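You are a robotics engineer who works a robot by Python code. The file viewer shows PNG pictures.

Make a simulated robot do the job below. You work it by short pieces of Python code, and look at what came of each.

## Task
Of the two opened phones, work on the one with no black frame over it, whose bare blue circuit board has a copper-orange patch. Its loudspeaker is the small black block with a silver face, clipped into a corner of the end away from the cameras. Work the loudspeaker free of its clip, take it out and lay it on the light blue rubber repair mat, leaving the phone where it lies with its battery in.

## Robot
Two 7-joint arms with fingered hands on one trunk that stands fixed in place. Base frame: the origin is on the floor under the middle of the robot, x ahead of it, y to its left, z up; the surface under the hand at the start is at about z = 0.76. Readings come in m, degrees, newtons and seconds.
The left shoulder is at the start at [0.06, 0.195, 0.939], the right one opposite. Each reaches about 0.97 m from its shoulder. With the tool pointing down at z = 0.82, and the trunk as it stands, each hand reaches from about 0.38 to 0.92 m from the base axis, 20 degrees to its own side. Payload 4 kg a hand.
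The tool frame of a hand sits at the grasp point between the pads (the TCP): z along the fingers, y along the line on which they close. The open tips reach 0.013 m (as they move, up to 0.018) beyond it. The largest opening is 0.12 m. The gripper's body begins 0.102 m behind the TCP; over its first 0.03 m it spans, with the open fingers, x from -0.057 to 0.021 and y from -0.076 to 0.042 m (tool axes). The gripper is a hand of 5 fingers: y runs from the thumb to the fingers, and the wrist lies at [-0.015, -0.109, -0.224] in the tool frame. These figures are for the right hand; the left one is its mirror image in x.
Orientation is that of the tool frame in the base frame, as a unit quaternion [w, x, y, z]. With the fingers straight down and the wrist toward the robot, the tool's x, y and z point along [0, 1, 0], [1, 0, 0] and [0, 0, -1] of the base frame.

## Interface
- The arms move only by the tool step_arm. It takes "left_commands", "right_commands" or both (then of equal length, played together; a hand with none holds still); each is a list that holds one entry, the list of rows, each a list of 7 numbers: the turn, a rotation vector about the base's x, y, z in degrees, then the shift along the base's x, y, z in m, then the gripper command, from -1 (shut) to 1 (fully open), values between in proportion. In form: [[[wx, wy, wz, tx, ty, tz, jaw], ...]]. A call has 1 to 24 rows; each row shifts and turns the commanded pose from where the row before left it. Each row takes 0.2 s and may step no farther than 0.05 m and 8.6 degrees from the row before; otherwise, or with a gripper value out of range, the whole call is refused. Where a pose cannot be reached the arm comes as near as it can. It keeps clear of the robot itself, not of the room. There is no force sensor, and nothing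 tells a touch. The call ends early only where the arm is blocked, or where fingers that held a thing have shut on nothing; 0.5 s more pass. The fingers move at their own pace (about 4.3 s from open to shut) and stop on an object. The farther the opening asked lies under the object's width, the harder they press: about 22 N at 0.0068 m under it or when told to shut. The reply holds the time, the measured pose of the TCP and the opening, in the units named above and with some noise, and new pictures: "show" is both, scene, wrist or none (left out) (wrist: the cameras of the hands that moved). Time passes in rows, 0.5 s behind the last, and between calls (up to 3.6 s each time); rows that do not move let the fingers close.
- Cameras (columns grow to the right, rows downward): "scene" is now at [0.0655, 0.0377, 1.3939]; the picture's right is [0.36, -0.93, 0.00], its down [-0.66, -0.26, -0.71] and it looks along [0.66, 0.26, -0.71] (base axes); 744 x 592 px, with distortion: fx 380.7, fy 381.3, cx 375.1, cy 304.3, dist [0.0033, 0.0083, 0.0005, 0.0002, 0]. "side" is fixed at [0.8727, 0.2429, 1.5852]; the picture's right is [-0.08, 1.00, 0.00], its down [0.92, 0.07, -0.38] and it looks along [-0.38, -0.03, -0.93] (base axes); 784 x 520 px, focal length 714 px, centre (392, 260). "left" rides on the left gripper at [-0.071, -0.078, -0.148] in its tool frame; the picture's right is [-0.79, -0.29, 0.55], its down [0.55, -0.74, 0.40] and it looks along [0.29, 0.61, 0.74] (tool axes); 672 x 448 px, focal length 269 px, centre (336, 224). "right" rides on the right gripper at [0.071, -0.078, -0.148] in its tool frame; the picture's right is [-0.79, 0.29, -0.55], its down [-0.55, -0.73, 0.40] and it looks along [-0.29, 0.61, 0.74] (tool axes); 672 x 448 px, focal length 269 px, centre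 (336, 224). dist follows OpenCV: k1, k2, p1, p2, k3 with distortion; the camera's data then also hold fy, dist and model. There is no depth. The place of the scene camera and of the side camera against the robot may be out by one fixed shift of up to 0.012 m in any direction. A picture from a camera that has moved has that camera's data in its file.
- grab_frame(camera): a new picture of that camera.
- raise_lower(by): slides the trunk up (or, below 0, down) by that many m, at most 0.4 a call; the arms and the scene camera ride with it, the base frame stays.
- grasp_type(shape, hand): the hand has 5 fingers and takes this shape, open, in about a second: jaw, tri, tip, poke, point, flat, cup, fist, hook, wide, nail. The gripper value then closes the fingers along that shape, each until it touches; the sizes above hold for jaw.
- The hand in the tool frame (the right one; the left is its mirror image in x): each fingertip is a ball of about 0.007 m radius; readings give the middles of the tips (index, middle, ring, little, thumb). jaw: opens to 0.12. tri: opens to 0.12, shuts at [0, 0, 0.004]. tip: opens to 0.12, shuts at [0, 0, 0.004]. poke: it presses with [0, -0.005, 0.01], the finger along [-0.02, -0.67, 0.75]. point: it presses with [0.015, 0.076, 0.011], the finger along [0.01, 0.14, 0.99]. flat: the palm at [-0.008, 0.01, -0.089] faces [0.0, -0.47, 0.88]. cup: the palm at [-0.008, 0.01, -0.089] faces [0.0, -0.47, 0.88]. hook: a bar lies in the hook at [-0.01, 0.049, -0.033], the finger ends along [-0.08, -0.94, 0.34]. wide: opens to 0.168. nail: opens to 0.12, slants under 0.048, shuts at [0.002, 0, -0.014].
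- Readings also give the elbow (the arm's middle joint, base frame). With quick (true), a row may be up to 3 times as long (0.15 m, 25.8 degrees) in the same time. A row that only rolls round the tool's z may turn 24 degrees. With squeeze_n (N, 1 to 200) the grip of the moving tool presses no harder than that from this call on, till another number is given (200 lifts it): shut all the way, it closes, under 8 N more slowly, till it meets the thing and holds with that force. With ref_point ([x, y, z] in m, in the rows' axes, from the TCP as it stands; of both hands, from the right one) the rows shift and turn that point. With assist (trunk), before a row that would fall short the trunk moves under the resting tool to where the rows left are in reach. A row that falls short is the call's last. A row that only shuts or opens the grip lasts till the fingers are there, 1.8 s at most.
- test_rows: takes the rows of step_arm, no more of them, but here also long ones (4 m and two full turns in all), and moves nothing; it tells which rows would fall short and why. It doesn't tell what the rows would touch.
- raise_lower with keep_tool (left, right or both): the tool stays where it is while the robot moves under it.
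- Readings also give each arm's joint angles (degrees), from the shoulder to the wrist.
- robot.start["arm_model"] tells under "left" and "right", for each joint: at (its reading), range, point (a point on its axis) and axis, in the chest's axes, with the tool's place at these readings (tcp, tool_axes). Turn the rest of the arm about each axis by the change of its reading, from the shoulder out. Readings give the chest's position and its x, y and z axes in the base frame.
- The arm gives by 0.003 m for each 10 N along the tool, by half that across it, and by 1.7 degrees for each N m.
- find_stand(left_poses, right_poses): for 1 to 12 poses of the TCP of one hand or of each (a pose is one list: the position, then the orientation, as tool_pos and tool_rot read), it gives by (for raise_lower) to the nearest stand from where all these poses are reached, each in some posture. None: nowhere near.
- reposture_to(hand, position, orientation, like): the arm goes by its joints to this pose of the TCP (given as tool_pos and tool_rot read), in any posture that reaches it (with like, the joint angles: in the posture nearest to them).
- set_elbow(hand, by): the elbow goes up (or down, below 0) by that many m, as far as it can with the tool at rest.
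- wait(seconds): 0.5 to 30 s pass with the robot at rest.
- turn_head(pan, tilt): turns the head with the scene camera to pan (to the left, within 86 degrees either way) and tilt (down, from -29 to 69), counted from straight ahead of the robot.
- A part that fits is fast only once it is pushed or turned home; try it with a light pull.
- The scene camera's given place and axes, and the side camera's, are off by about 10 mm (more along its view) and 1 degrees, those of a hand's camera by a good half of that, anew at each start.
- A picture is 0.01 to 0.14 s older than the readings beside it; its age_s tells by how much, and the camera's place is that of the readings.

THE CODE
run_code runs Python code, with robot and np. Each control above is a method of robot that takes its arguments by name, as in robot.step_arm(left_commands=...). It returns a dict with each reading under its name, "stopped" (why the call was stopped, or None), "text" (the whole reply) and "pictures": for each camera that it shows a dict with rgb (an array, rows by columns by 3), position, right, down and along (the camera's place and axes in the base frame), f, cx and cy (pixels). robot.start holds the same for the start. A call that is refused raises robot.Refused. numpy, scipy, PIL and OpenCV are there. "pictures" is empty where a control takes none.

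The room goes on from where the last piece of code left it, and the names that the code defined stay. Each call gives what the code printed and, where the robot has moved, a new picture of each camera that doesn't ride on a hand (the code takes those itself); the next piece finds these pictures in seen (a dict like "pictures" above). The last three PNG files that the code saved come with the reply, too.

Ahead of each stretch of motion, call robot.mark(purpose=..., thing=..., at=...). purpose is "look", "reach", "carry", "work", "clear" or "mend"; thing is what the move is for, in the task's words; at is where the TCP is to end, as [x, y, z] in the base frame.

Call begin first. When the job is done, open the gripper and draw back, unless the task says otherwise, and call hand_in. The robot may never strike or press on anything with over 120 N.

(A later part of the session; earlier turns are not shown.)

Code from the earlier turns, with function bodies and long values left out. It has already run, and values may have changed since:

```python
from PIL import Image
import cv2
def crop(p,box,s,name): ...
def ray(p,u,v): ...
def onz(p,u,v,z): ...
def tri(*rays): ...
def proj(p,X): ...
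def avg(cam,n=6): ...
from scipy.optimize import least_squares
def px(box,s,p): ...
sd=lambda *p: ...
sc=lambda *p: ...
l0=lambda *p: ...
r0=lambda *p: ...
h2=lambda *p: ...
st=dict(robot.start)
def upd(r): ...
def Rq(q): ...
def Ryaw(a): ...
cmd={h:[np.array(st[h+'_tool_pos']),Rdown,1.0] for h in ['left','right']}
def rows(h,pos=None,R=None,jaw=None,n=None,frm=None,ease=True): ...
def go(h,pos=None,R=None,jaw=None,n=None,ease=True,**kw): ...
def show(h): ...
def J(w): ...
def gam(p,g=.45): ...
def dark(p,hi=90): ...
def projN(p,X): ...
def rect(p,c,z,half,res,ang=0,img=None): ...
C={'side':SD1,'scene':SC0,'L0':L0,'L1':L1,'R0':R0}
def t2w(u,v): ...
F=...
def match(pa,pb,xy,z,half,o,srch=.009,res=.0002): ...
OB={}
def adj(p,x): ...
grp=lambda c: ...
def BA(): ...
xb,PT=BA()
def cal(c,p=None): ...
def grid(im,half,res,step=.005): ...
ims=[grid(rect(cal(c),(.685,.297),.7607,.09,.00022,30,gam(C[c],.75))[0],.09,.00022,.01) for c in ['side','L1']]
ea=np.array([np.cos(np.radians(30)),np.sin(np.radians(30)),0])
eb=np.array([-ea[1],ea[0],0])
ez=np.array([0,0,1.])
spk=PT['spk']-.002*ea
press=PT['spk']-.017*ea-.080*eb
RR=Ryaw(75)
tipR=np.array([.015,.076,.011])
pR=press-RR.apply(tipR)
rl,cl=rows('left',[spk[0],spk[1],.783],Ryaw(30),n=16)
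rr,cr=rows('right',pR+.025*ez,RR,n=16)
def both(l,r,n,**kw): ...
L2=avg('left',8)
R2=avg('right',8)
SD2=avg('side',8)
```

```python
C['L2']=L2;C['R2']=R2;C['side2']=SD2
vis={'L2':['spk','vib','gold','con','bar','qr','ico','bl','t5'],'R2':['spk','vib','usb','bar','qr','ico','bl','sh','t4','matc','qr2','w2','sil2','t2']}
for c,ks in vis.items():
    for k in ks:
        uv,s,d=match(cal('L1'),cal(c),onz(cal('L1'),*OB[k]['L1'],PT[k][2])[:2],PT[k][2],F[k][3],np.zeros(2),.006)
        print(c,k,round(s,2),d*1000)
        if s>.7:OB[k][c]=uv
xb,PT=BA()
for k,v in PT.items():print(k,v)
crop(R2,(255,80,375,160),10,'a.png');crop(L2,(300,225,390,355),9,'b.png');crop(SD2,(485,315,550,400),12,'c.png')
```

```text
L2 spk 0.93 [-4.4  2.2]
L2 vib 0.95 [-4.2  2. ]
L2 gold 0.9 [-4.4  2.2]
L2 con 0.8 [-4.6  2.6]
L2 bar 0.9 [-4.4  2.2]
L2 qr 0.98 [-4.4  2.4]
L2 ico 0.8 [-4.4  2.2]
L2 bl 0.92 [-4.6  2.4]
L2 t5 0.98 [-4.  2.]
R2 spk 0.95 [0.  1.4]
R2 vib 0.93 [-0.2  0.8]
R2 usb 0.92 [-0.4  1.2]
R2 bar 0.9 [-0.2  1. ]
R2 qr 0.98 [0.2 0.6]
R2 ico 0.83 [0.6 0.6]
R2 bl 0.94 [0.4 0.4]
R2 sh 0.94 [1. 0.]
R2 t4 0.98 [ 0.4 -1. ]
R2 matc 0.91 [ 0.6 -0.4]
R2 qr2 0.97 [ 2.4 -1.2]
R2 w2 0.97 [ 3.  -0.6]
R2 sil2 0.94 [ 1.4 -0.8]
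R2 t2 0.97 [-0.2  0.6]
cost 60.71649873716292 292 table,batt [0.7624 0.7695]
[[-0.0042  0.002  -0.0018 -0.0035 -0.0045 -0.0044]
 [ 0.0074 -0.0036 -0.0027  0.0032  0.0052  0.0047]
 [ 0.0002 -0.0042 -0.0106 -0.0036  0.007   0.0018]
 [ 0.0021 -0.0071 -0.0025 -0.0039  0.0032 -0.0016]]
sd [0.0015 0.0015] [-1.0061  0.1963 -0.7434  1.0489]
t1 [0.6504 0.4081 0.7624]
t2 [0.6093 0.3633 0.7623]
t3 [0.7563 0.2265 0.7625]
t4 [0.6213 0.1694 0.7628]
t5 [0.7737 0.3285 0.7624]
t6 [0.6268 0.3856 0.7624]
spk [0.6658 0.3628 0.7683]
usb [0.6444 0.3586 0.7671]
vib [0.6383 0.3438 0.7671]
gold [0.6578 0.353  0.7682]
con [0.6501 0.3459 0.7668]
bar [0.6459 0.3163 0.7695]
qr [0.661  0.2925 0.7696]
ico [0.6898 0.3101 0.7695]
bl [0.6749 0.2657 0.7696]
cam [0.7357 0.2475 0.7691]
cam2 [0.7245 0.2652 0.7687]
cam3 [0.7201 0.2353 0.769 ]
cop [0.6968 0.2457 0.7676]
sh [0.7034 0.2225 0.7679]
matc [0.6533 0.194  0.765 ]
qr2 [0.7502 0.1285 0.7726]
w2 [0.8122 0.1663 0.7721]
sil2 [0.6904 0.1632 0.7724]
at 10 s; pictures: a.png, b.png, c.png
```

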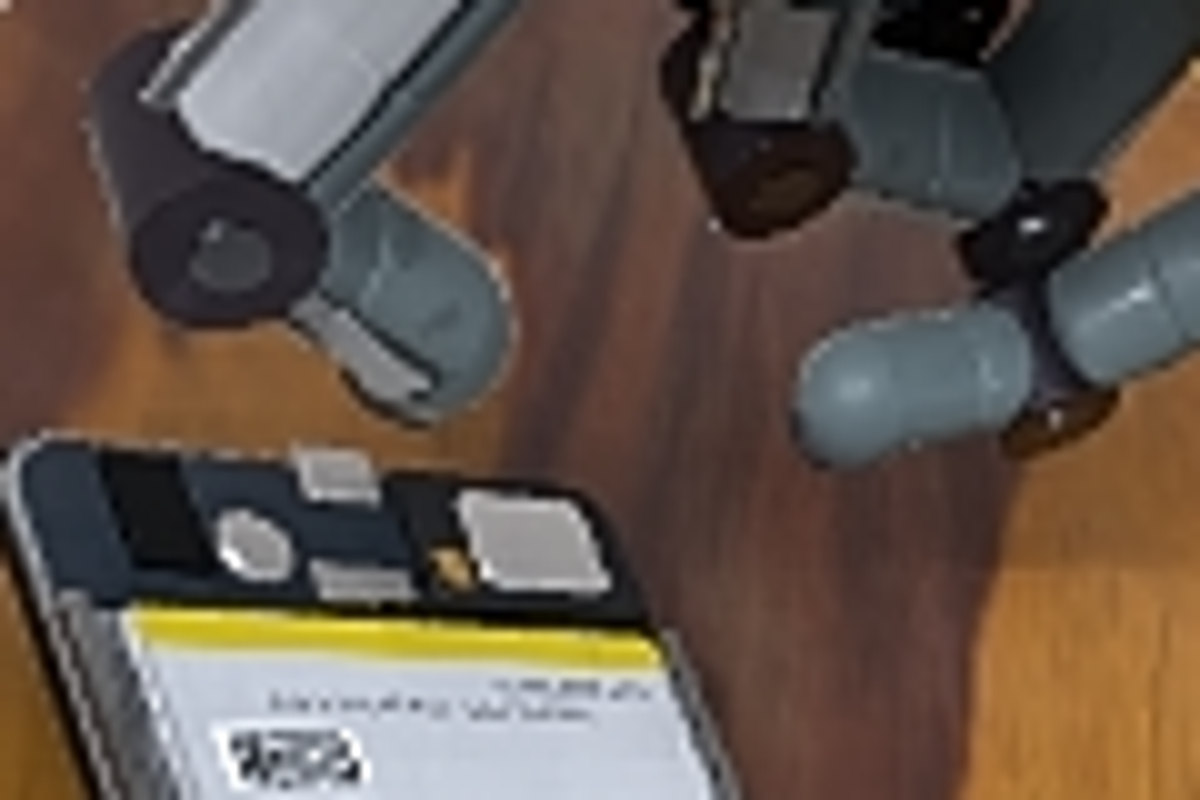

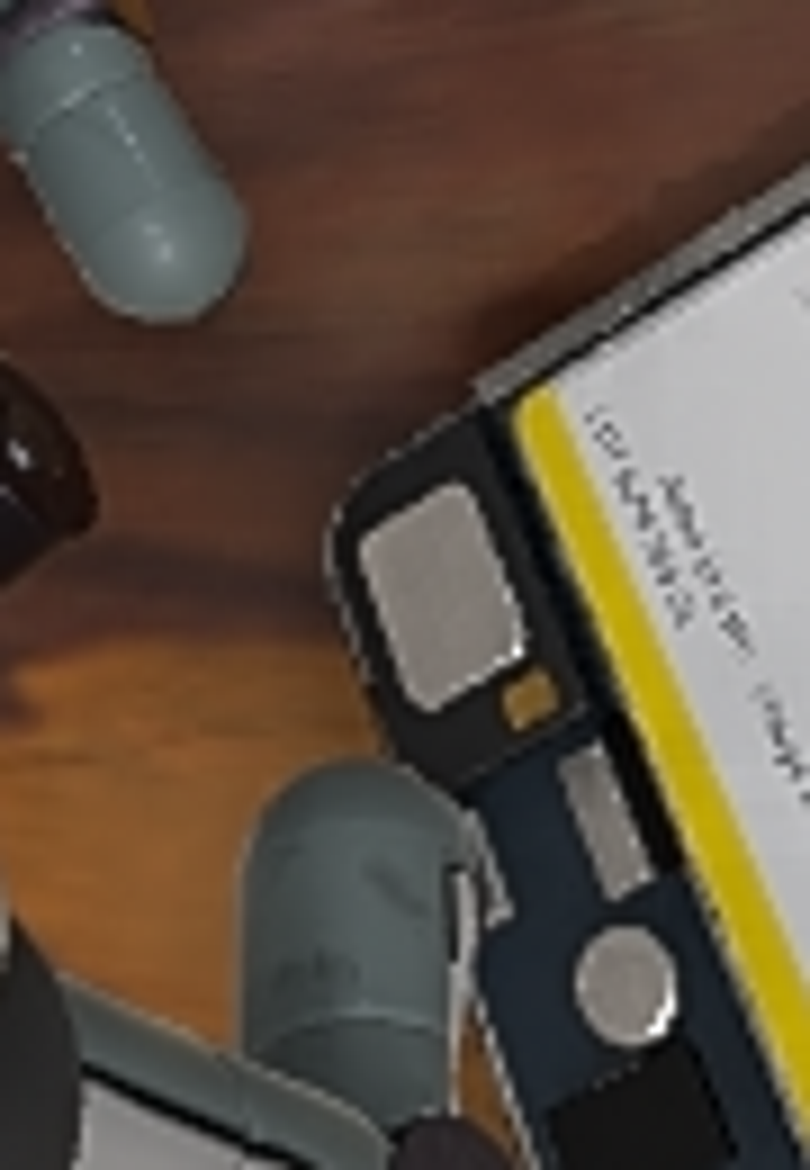

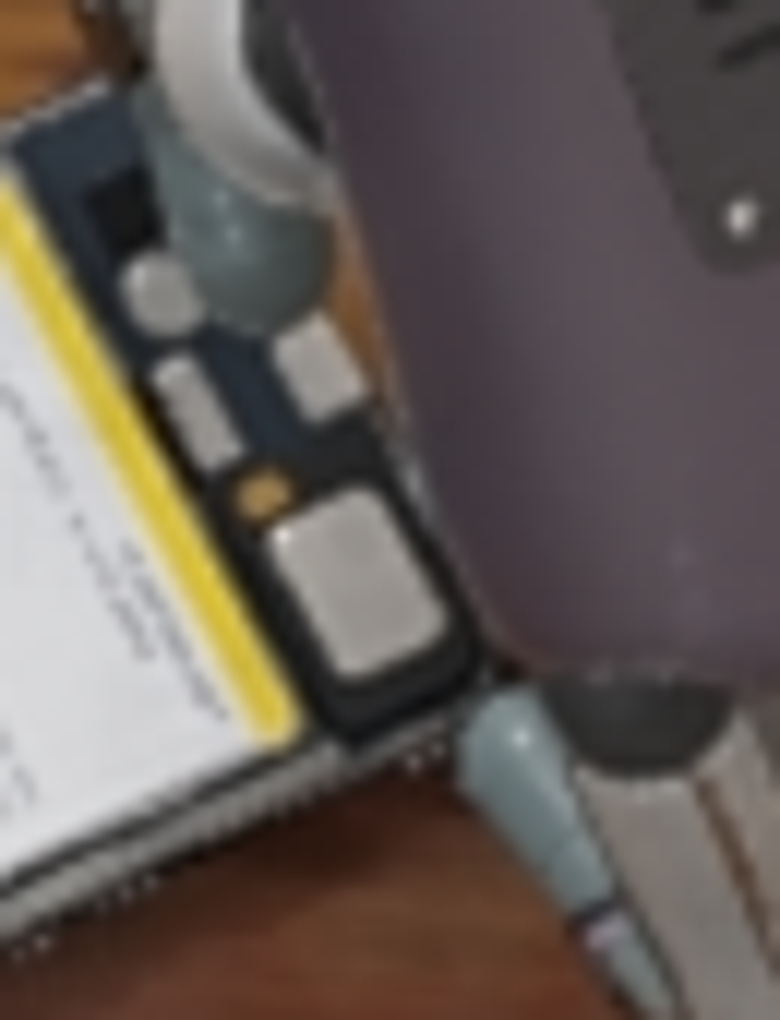

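```python
OB['idx']={'L2':px((300,225),9,(160,237)),'R2':px((255,80),10,(865,400)),'side2':px((485,315),12,(525,752))}
OB['thb']={'L2':px((300,225),9,(358,872)),'R2':px((255,80),10,(425,335)),'side2':px((485,315),12,(253,255))}
F['idx']=F['thb']=(0,0,'p',0)
T2=Rq(st['left_tool_rot']);P2=np.array(st['left_tool_pos']);tips2=P2+T2.apply(np.array(st['left_fingertips'])[[0,4]])
def BA2():
    ks=[k for k in OB if len(OB[k])>1];hv=[c for c in C if c[0] in 'LR']
    x0=np.concatenate([xb[:26]]+[PT.get(k,tips2[0]) for k in ks]+[np.zeros(6*len(hv))]);o=26+3*len(ks)
    def cams(x):
        cs={c:adj(p,x[6*grp(c):6*grp(c)+6]) for c,p in C.items()}
        for i,c in enumerate(hv):cs[c]=adj(cs[c],x[o+6*i:o+6*i+6])
        return cs
    def res(x):
        cs=cams(x);r=[]
        for g in range(4):
            s=1 if g<2 else .55
            r+=list(x[6*g:6*g+3]/(.007*s))+list(x[6*g+3:6*g+6]/(.012*s))
        for i in range(len(hv)):r+=list(x[o+6*i:o+6*i+3]/.001)+list(x[o+6*i+3:o+6*i+6]/.003)
        for i,k in enumerate(ks):
            X=x[26+3*i:29+3*i]
            for c,uv in OB[k].items(): r+=list((projN(cs[c],X)[0]-uv)/(.6 if k in('idx','thb') else .3))
            if F[k][2]=='t':r.append((X[2]-x[24])/.0002)
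            if F[k][2]=='b':r.append((X[2]-x[25])/.0002)
            if k in('idx','thb'):r+=list((X-tips2[int(k=='thb')])/.001)
        return np.array(r)
    s=least_squares(res,x0,loss='soft_l1',x_scale=.01);x=s.x
    print('cost',s.cost,len(s.fun),'table,batt',x[24:26]);print(x[:24].reshape(4,6));print(x[o:].reshape(-1,6))
    return x,{k:x[26+3*i:29+3*i] for i,k in enumerate(ks)},cams(x)
xb,PT,CC=BA2()
E=np.array([ea,eb,ez])
for k in ['spk','gold','usb','con','vib','bar','idx','thb']:print(k,PT[k],E@(PT[k]-PT['spk'])*1000)
print(tips2)
for k in['idx','thb']:print([projN(CC[c],PT[k])[0]-uv for c,uv in OB[k].items()])
ims=[grid(rect(CC[c],PT['spk'],PT['spk'][2]-.0003,.026,.00007,30,gam(C[c],.5))[0],.026,.00007) for c in ['side','L1','L2','R2']]
Image.fromarray(np.vstack([np.hstack(ims[:2]),np.hstack(ims[2:])])).save('a.png')
```

```text
cost 54.91084522332862 336 table,batt [0.7595 0.7667]
[[-0.0032  0.0046 -0.0042 -0.0035 -0.0033 -0.005 ]
 [ 0.0067 -0.0017 -0.003   0.0051  0.0042  0.0077]
 [ 0.0014 -0.0036 -0.0082 -0.0024 -0.002   0.0046]
 [ 0.0029 -0.0074 -0.     -0.0047 -0.0008  0.0018]]
[[ 0.0007 -0.0002  0.0003 -0.0004  0.0009  0.0018]
 [-0.0005  0.0013 -0.0006 -0.0004 -0.0002 -0.0001]
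 [ 0.     -0.0001 -0.0007 -0.0009 -0.0017 -0.0003]
 [-0.0001 -0.0013  0.      0.0003 -0.0012 -0.0008]
 [ 0.0002 -0.0001  0.0007  0.0001  0.0014  0.0006]]
spk [0.6678 0.3657 0.7657] [0. 0. 0.]
gold [0.6598 0.3558 0.7657] [-11.9335  -4.5312  -0.0357]
usb [0.6463 0.3615 0.7645] [-20.7213   7.0955  -1.2481]
con [0.652  0.3487 0.7643] [-22.2428  -6.8499  -1.4234]
vib [0.6401 0.3466 0.7645] [-33.5695  -2.72    -1.2591]
bar [0.6478 0.3189 0.7667] [-40.7364 -30.5469   0.989 ]
idx [0.6898 0.3773 0.7934] [24.826  -0.9571 27.6771]
thb [0.6438 0.3507 0.7942] [-28.3072  -0.9425  28.4173]
[[0.6906 0.3779 0.7934]
 [0.6436 0.3509 0.7947]]
[array([ 0.1289, -0.3129]), array([-0.3917, -0.3175]), array([0.2066, 0.2774])]
[array([0.4199, 0.2646]), array([ 0.6195, -0.5936]), array([0.2658, 0.1299])]
at 10 s; pictures: a.png
```

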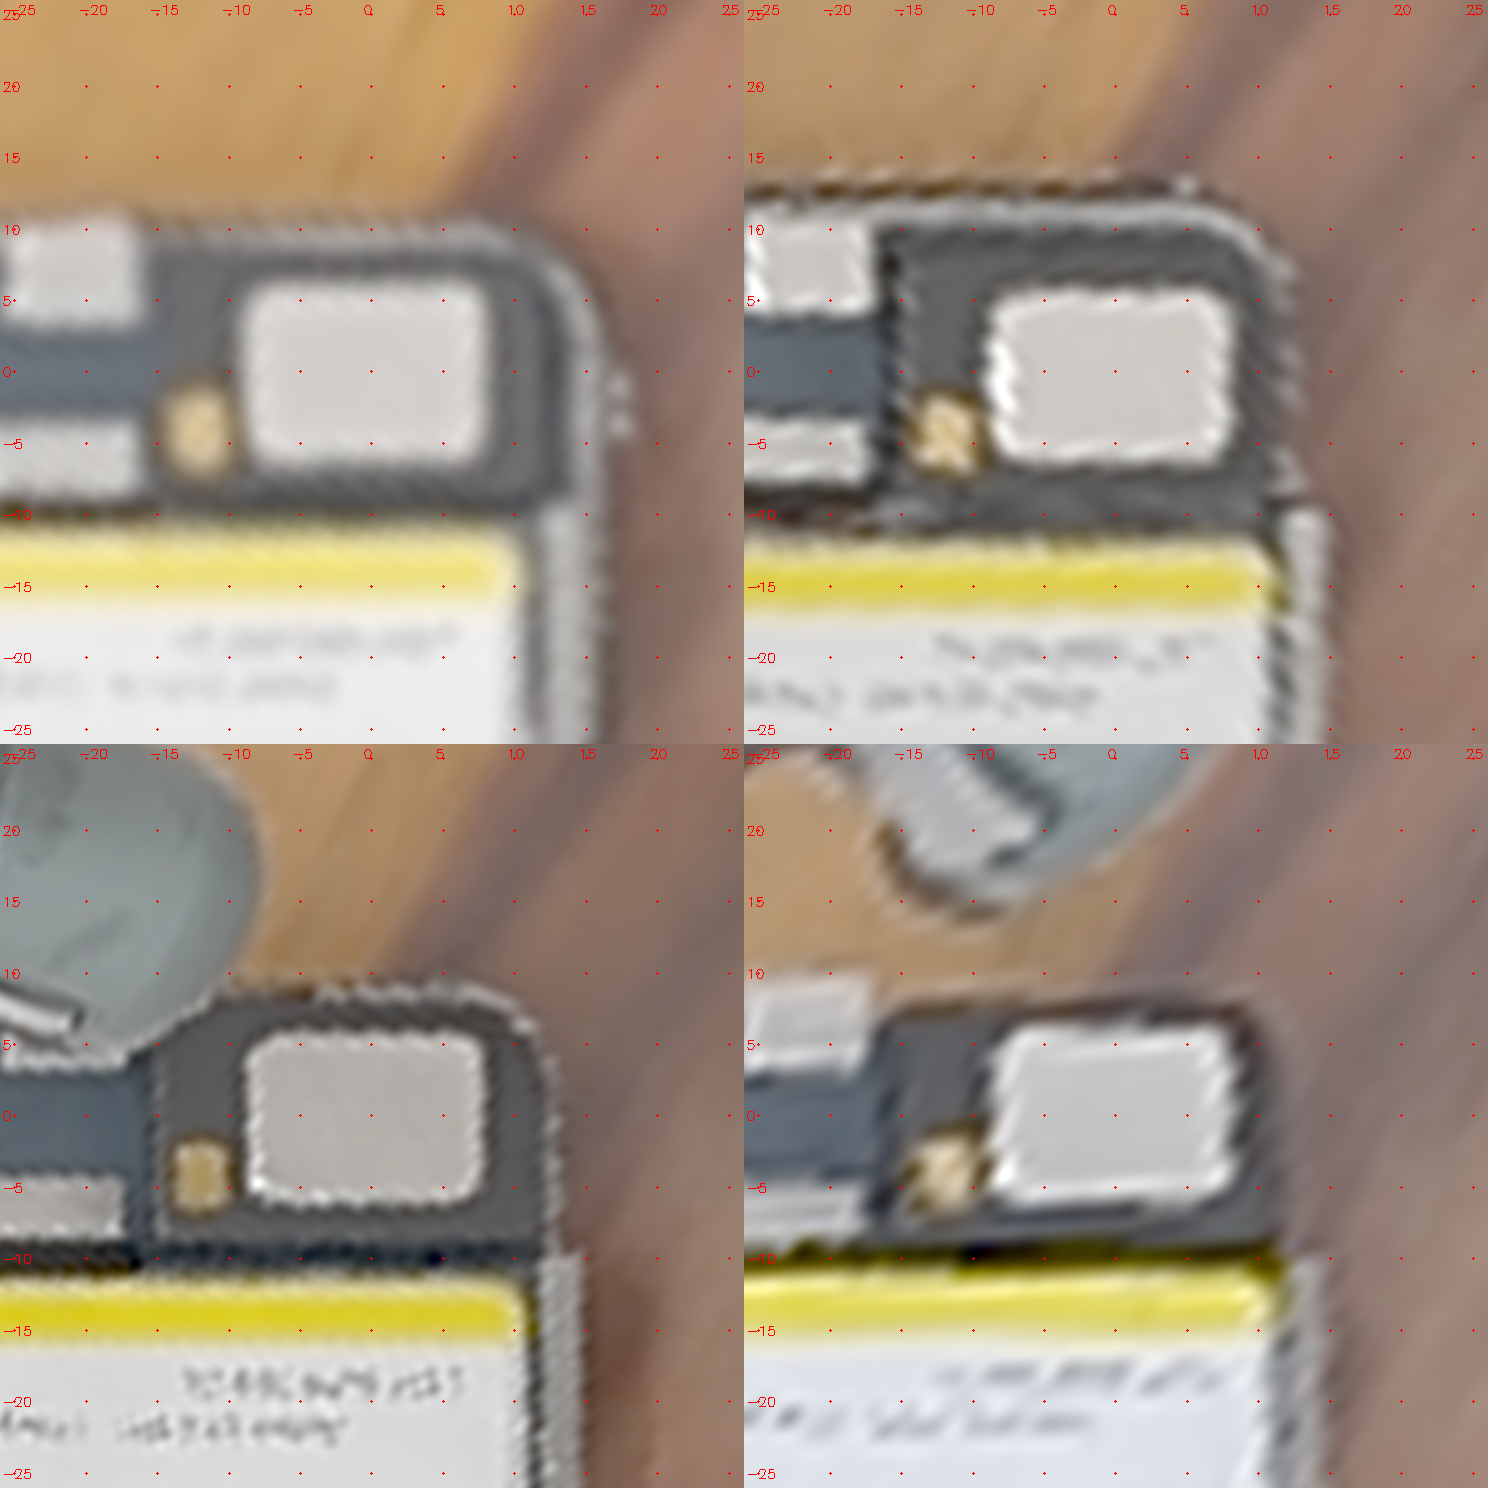

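```python
def multi(h,segs):
    c=cmd[h];out=[]
    for s in segs:
        r,c=rows(h,frm=c,**s);out+=r
    return out,c
def path(h,pts,jaw=None,Rs=None):
    p0,R0_,j0=cmd[h];out=[];jaw=j0 if jaw is None else jaw
    for i,p in enumerate(pts):
        R=R0_ if Rs is None else Rs[i]
        out.append([*map(float,(R*R0_.inv()).as_rotvec(degrees=True)),*map(float,p-p0),float(jaw)]);p0=p;R0_=R
    return out,[np.array(p0),R0_,jaw]
sm=lambda t:(lambda u:3*u*u-2*u**3)(np.clip(t,0,1))
n=9;t=np.arange(1,n+1)/n
rr,cr=path('right',[cmd['right'][0]+np.array([0,.022,0])*sm(u/.6)-ez*.0285*sm(u) for u in t])
rl,cl=path('left',[cmd['left'][0]+(.0006*eb-.016*ez)*sm(u) for u in t],J(.031))
robot.mark(purpose='reach',thing='loudspeaker (left hand), phone to steady it (right hand)',at=list(map(float,cl[0])))
upd(robot.step_arm(left_commands=[rl],right_commands=[rr]));cmd['left']=cl;cmd['right']=cr;show('left');show('right');print(cmd['left'][0],cmd['right'][0])
def look(n=5):
    global Lc,Rc,Sc
    Lc=avg('left',n);Rc=avg('right',n);Sc=avg('side',n)
    global boxR
    u,v=projN(cal('R',Rc),PT['spk'])[0].astype(int);boxR=(u-55,v-45,u+55,v+30)
    crop(gam(Lc,.7),(300,225,390,355),8,'a.png');crop(gam(Rc,.7),boxR,11,'b.png');crop(gam(Sc,.7),(485,315,550,400),12,'c.png')
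look()
```

```text
12.1 left [0.668, 0.3651, 0.7655] [-0.001, 0.502, 0.865, -0.001] 0.0315 [[-0.0004, 0.0219, -0.0129], [0.0079, -0.0069, -0.0555], [0.0239, -0.0098, -0.0662], [0.0367, -0.0113, -0.0737], [0.0005, -0.0242, -0.0141]] [0.3096, 0.1592, 1.1882] [-31.4, 47.2, -52.6, 97.6, 2.5, 11.5, 23.7]
12.1 right [0.6891, 0.2121, 0.7765] [0.0, 0.133, 0.991, 0.001] 0.0 [[0.0144, 0.0761, 0.0042], [-0.0106, -0.0108, -0.0693], [-0.0237, -0.0129, -0.075], [-0.0369, -0.0122, -0.0787], [0.0201, 0.0461, -0.031]] [0.3945, -0.1331, 1.042] [-11.3, 73.6, 46.6, 55.7, -45.8, 49.0, -26.3]
[0.6682 0.3656 0.764 ] [0.6904 0.213  0.7745]
at 12 s; pictures: scene, side, a.png, b.png, c.png
```

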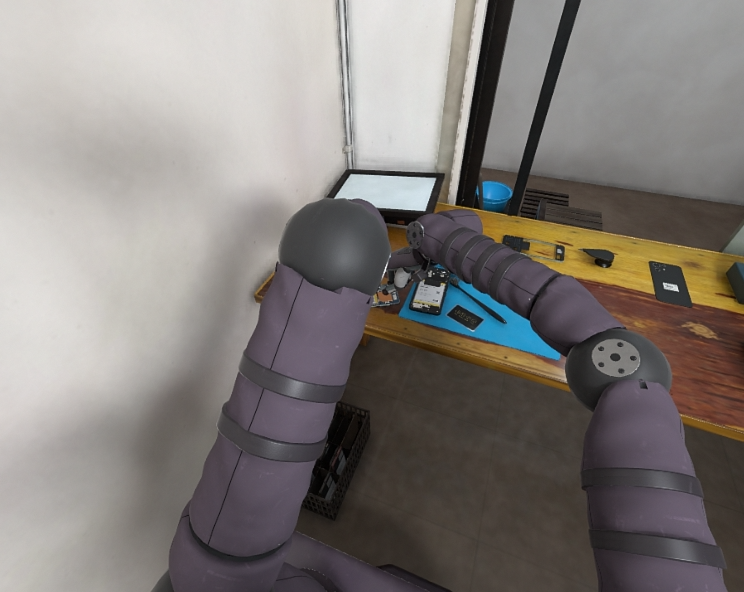

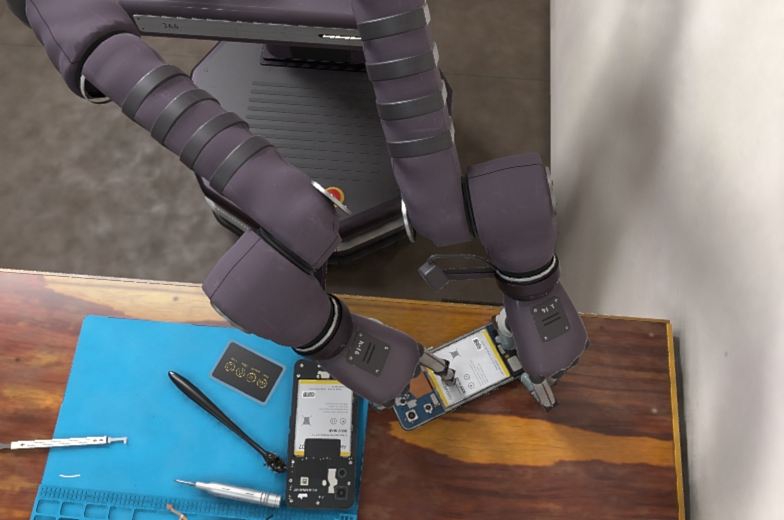

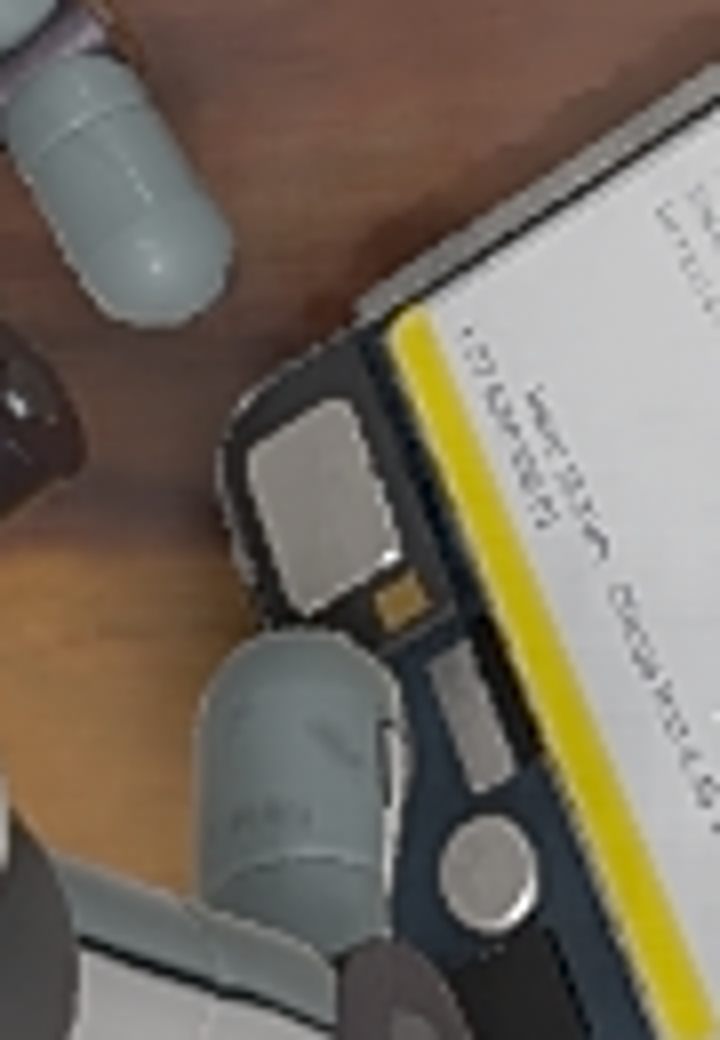

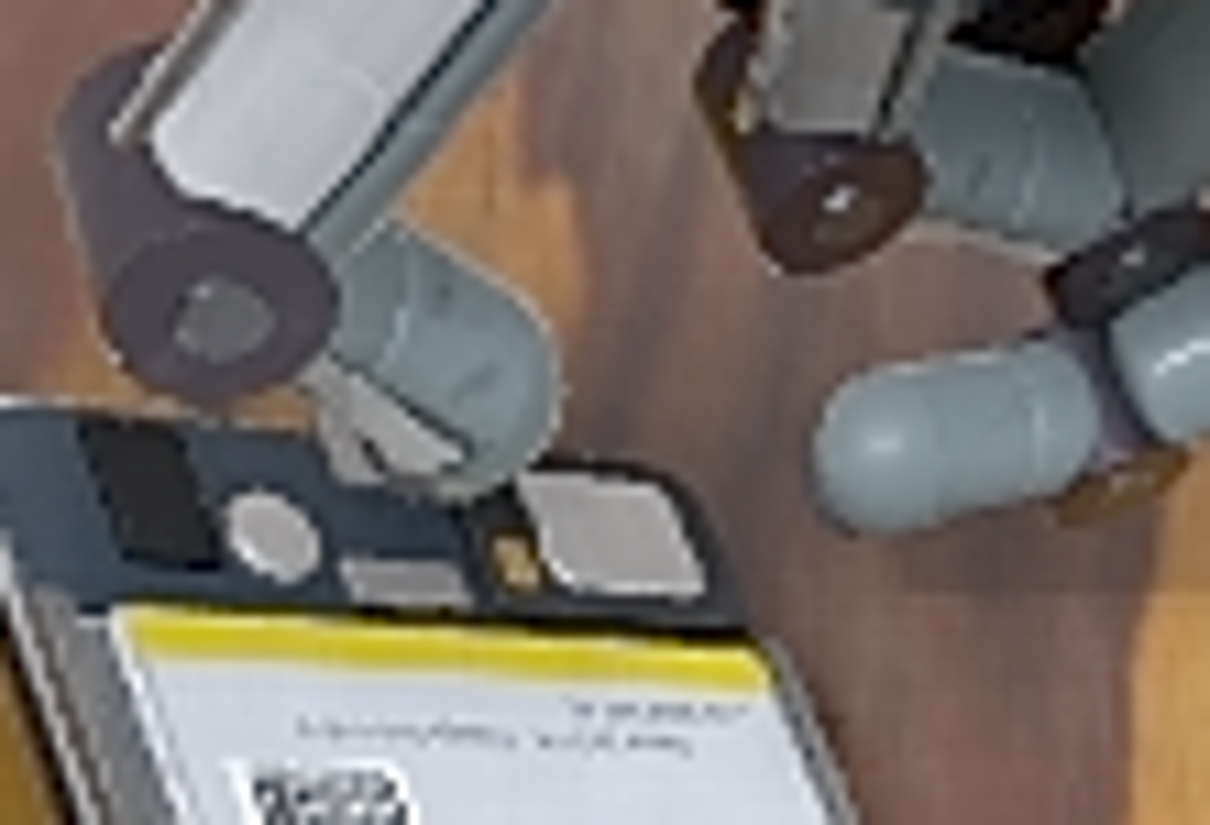

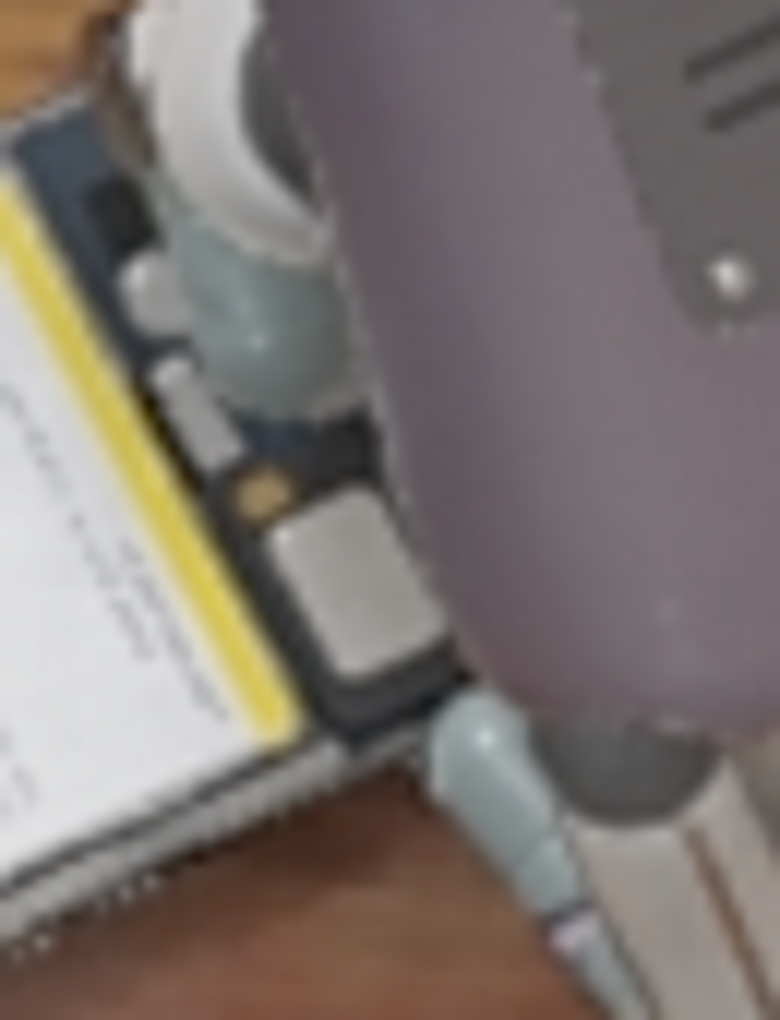

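```python
def reg(c,p,ks=('bar','qr','spk','vib')):
    q=cal(c,p);ds=[]
    for k in ks:
        uv,s,d=match(CC['L2' if c=='L' else 'R2'],q,PT[k][:2],PT[k][2],F[k][3],np.zeros(2),.005)
        if s>.75:ds.append(d)
    print(c,np.array(ds).ravel()*1000);q['position']=q['position']-np.array([*np.median(ds,0),0]);return q
qL=reg('L',Lc);qR=reg('R',Rc);qS=cal('side',Sc)
def tip3(a,b,c):
    rs=[ray(qL,*px((300,225),8,a)),ray(qR,*px(boxR,11,b))]+([ray(qS,*px((485,315),12,c))] if c else [])
    x,e=tri(*rs);return E@(x-PT['spk'])*1000,np.array(e)*1000
print(tip3((155,250),(892,456),(490,755)),tip3((298,730),(460,400),(280,345)))
tr=np.array(st['right_tool_pos'])+Rq(st['right_tool_rot']).apply(st['right_fingertips'][0]);print(tr,projN(qL,tr),projN(qR,tr))
crop(Lc,(400,200,520,320),8,'a.png');crop(Rc,(310,160,400,250),10,'b.png');crop(Lc,(0,0,672,448),2,'c.png')
```

```text
L [-1.6 -0.2 -1.6 -0.2 -1.6 -0.2 -1.6 -0.2]
R [ 0.8 -3.   0.6 -2.4  0.6 -3.2  0.6 -3. ]
(array([21.5273, -0.0667, 13.1489]), array([0.3078, 0.2026, 0.1892])) (array([-22.3165,   1.239 ,  12.2022]), array([0.4844, 0.465 , 0.2303]))
[0.6953 0.2893 0.7725] [[453.5575 236.2837]] [[340.8345 205.3924]]
at 12 s; pictures: a.png, b.png, c.png
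```

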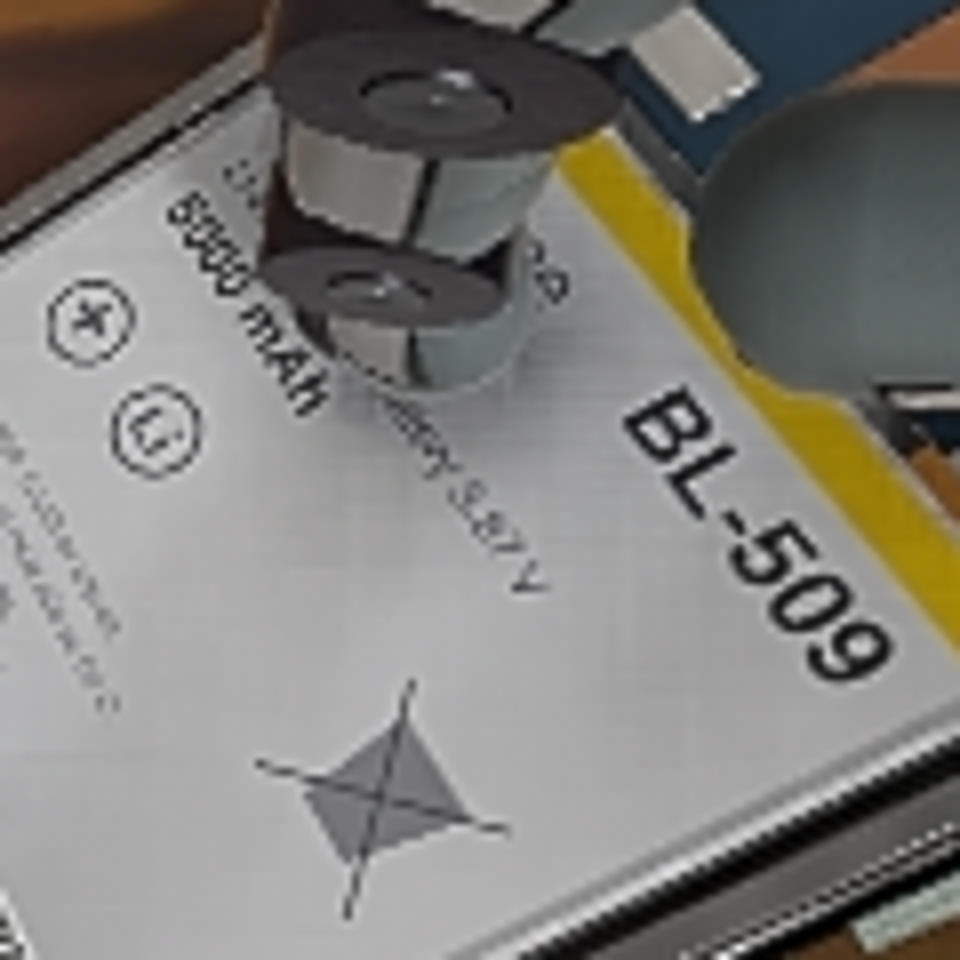

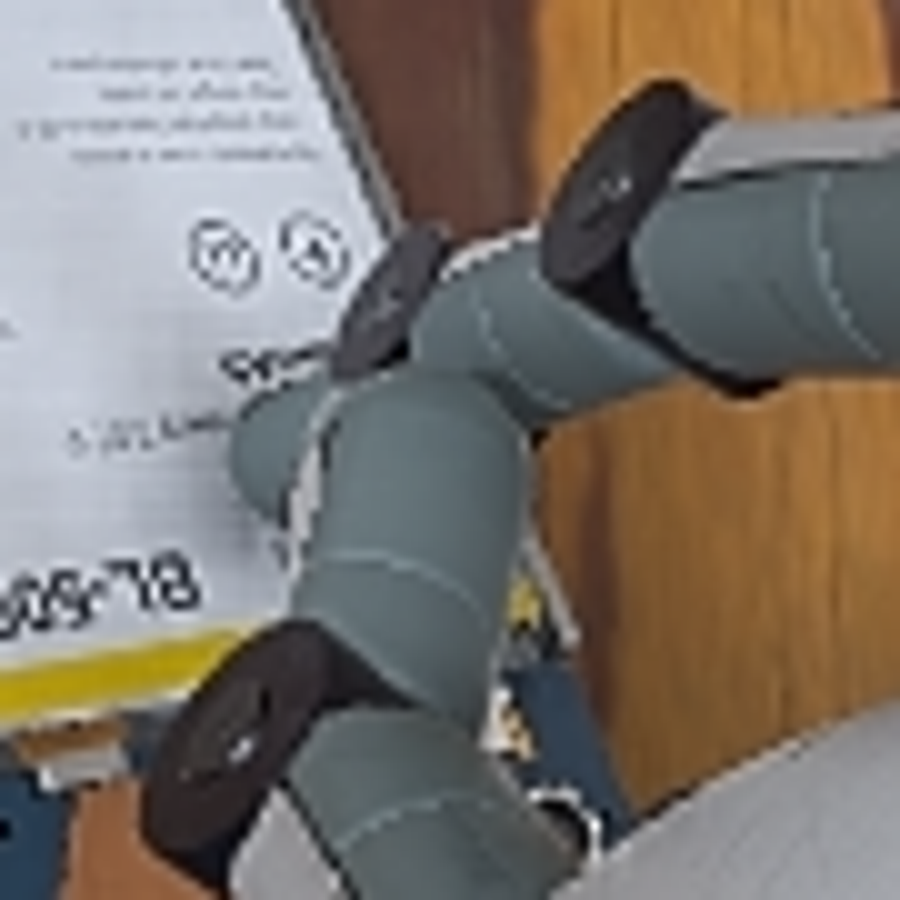

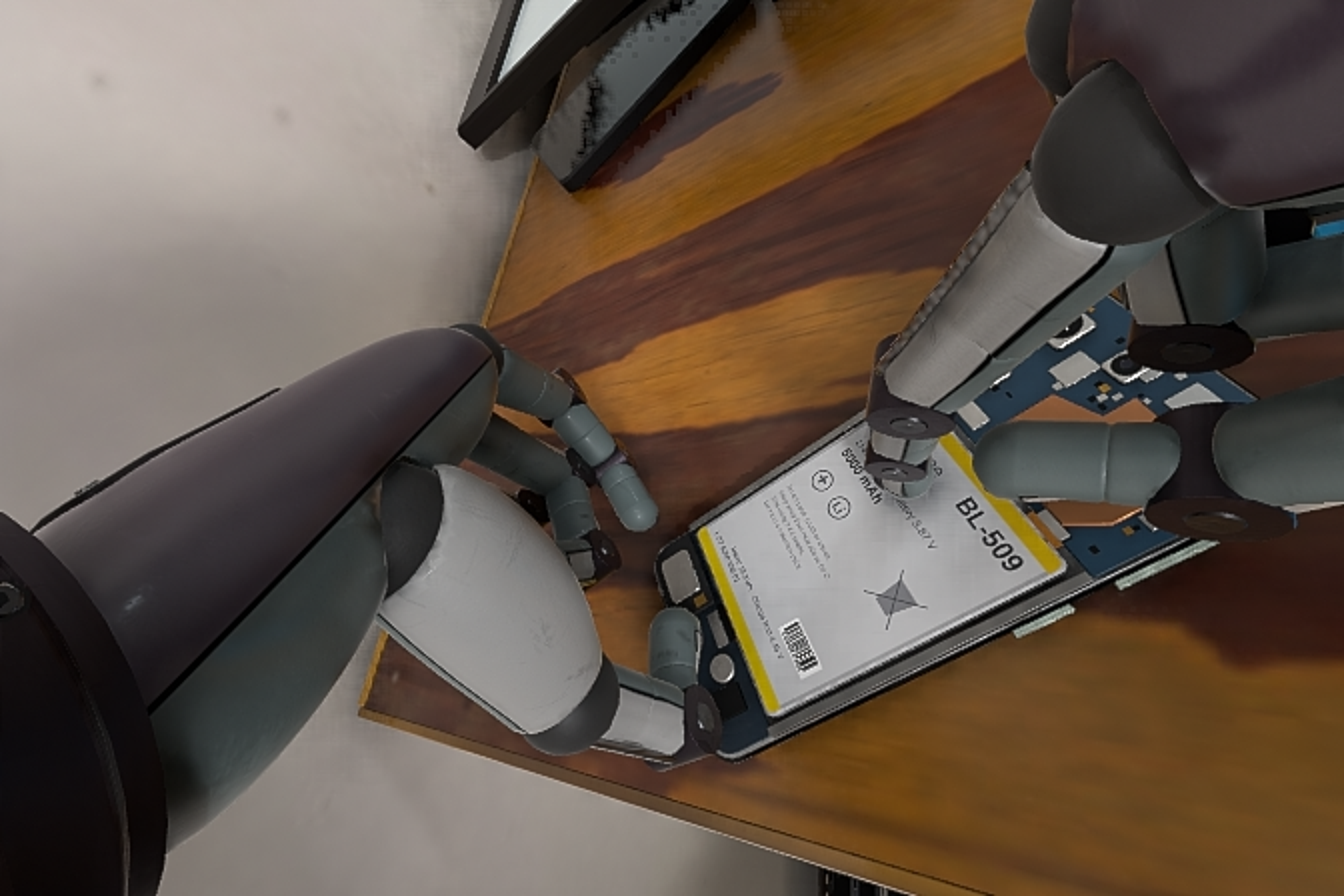

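```python
n=5;t=np.arange(1,n+1)/n
rr,cr=path('right',[cmd['right'][0]-ez*.002*sm(u/.6) for u in t])
rl,cl=path('left',[cmd['left'][0]+(-.0008*eb-.0013*ea)*sm(u/.5)-.011*ez*sm(u) for u in t])
robot.mark(purpose='reach',thing='loudspeaker',at=list(map(float,cl[0])))
upd(robot.step_arm(left_commands=[rl],right_commands=[rr]));cmd['left']=cl;cmd['right']=cr;show('left');show('right');print(cmd['left'][0],cmd['right'][0])
look(3)
```

```text
13.6 left [0.6673, 0.3638, 0.7563] [-0.001, 0.502, 0.865, -0.003] 0.0317 [[-0.0004, 0.0219, -0.0129], [0.0079, -0.0069, -0.0555], [0.0239, -0.0098, -0.0662], [0.0367, -0.0113, -0.0737], [0.0, -0.0231, -0.0146]] [0.3131, 0.1585, 1.1862] [-30.9, 48.1, -52.0, 97.7, 2.8, 10.6, 23.8]
13.6 right [0.6901, 0.2116, 0.7753] [0.0, 0.132, 0.991, 0.007] 0.0 [[0.0144, 0.0761, 0.0042], [-0.0106, -0.0108, -0.0693], [-0.0237, -0.0129, -0.075], [-0.0369, -0.0122, -0.0787], [0.0201, 0.0461, -0.031]] [0.3958, -0.1325, 1.0403] [-10.9, 73.6, 46.7, 56.1, -45.7, 48.3, -26.5]
[0.6675 0.3643 0.753 ] [0.6904 0.213  0.7725]
at 14 s; pictures: scene, side, a.png, b.png, c.png
```

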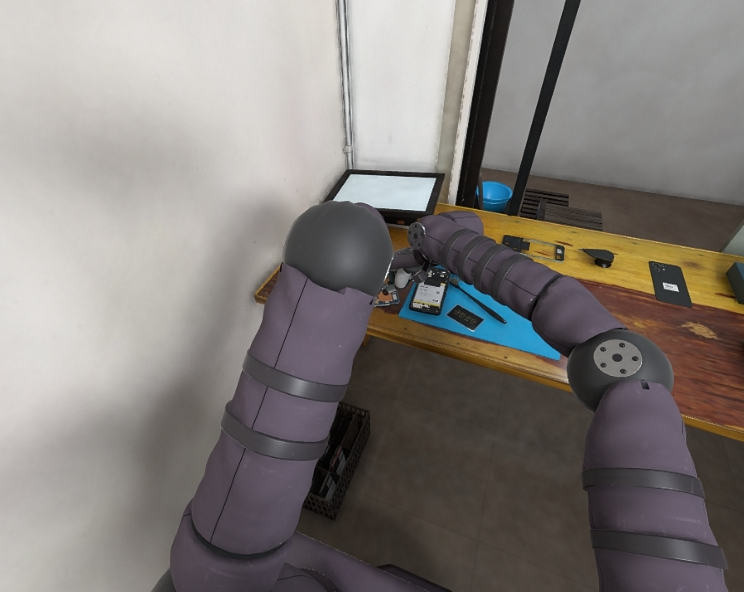

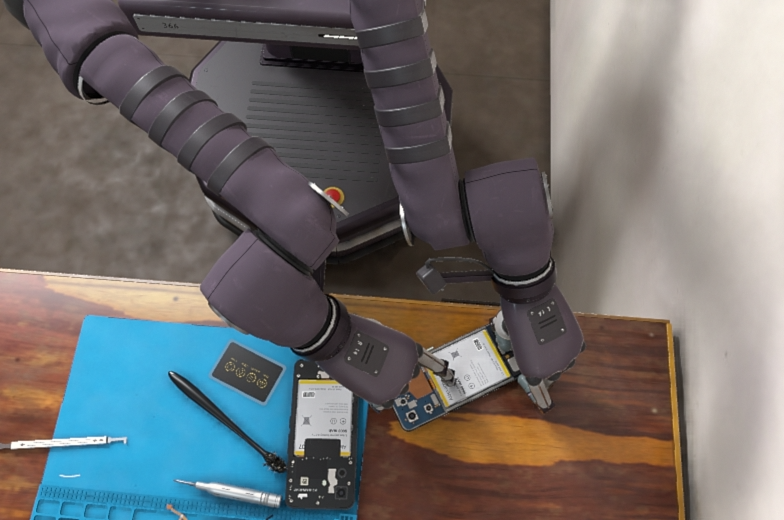

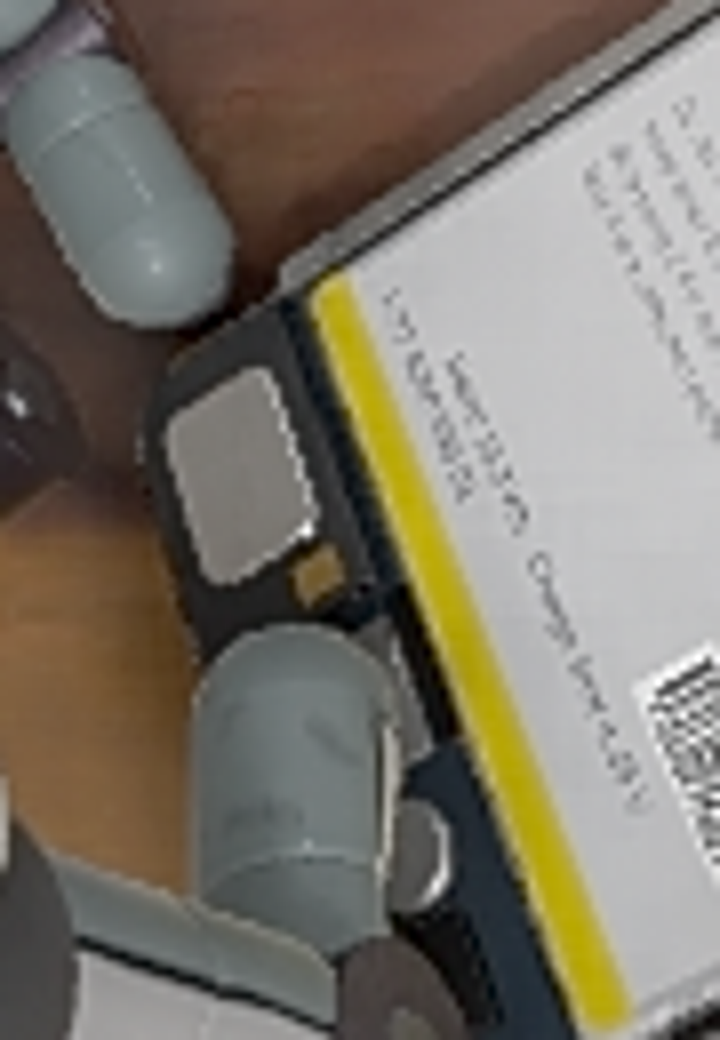

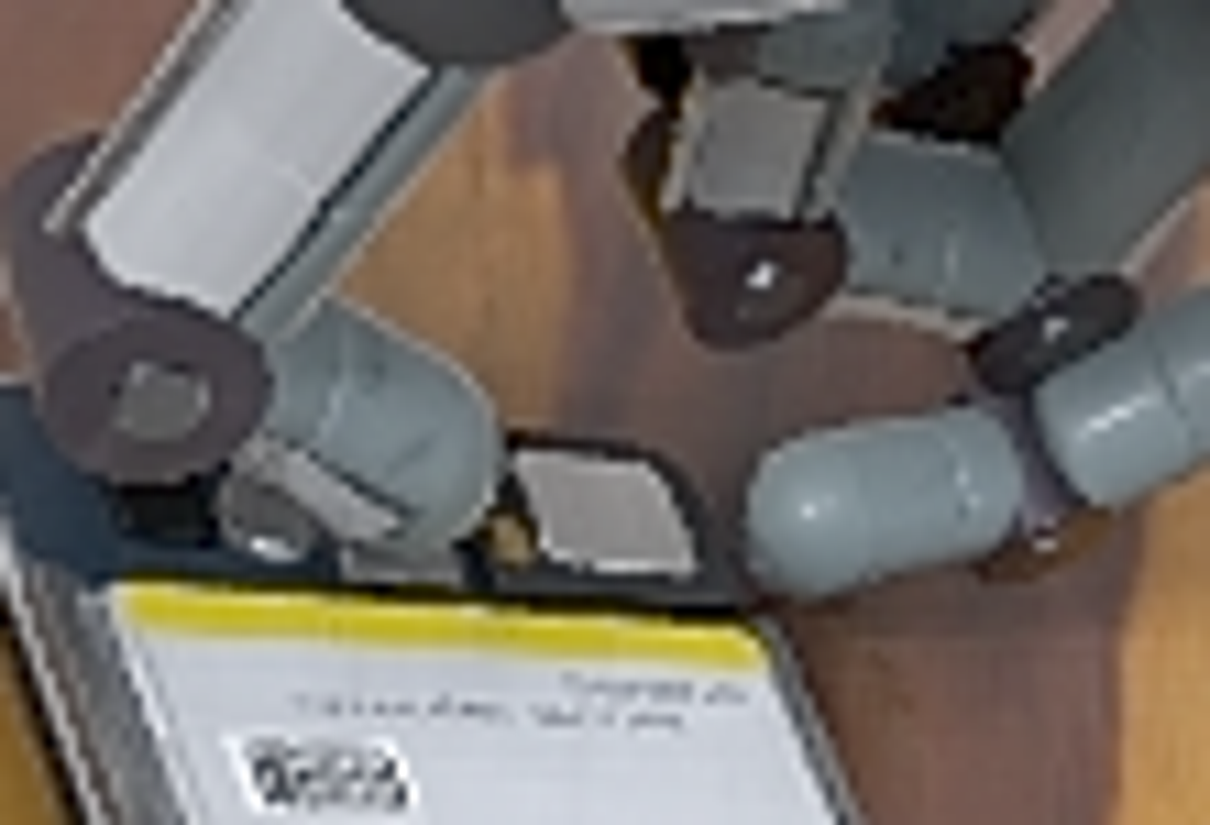

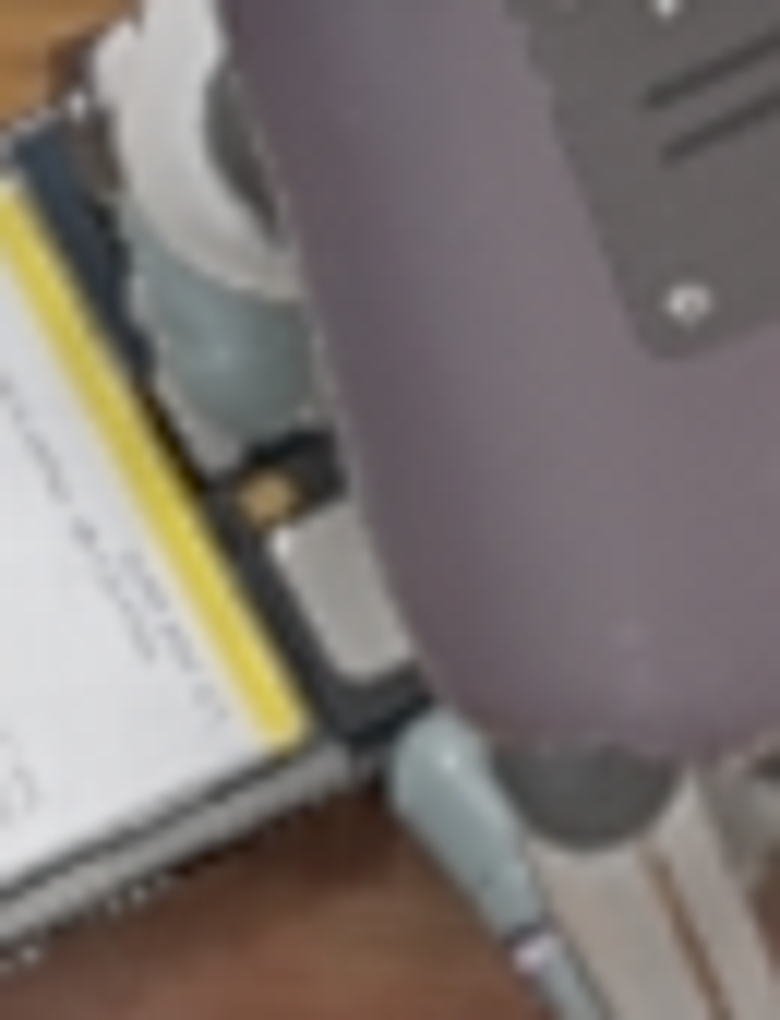

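```python
qL=reg('L',Lc,('bar','qr','spk'));qR=reg('R',Rc,('bar','qr','spk'))
print(tip3((155,252),(822,518),(452,780)),tip3((295,725),(400,468),(240,365)))
robot.mark(purpose='work',thing='loudspeaker',at=list(map(float,cmd['left'][0])))
go('left',jaw=-1,n=1,squeeze_n=12)
look(3)
```

```text
L [ 0.6 -0.6  0.6 -0.6  0.6 -0.8]
R [ 0.2  0.2  0.   0.6  0.2 -0.2]
(array([20.6272, -1.4987,  3.2162]), array([0.4521, 0.2084, 0.6591])) (array([-23.7974,  -0.8628,   3.835 ]), array([0.5377, 0.3624, 0.2169]))
14.8 left [0.6673, 0.3639, 0.7563] [-0.001, 0.501, 0.865, -0.001] 0.0236 [[-0.001, 0.0178, -0.0128], [0.0082, -0.0072, -0.0613], [0.0238, -0.0095, -0.0714], [0.0371, -0.0095, -0.0772], [-0.0012, -0.02, -0.0147]] [0.3107, 0.1575, 1.1849] [-31.0, 48.1, -52.2, 97.9, 2.9, 10.3, 23.9]
at 15 s; pictures: scene, side, a.png, b.png, c.png
```

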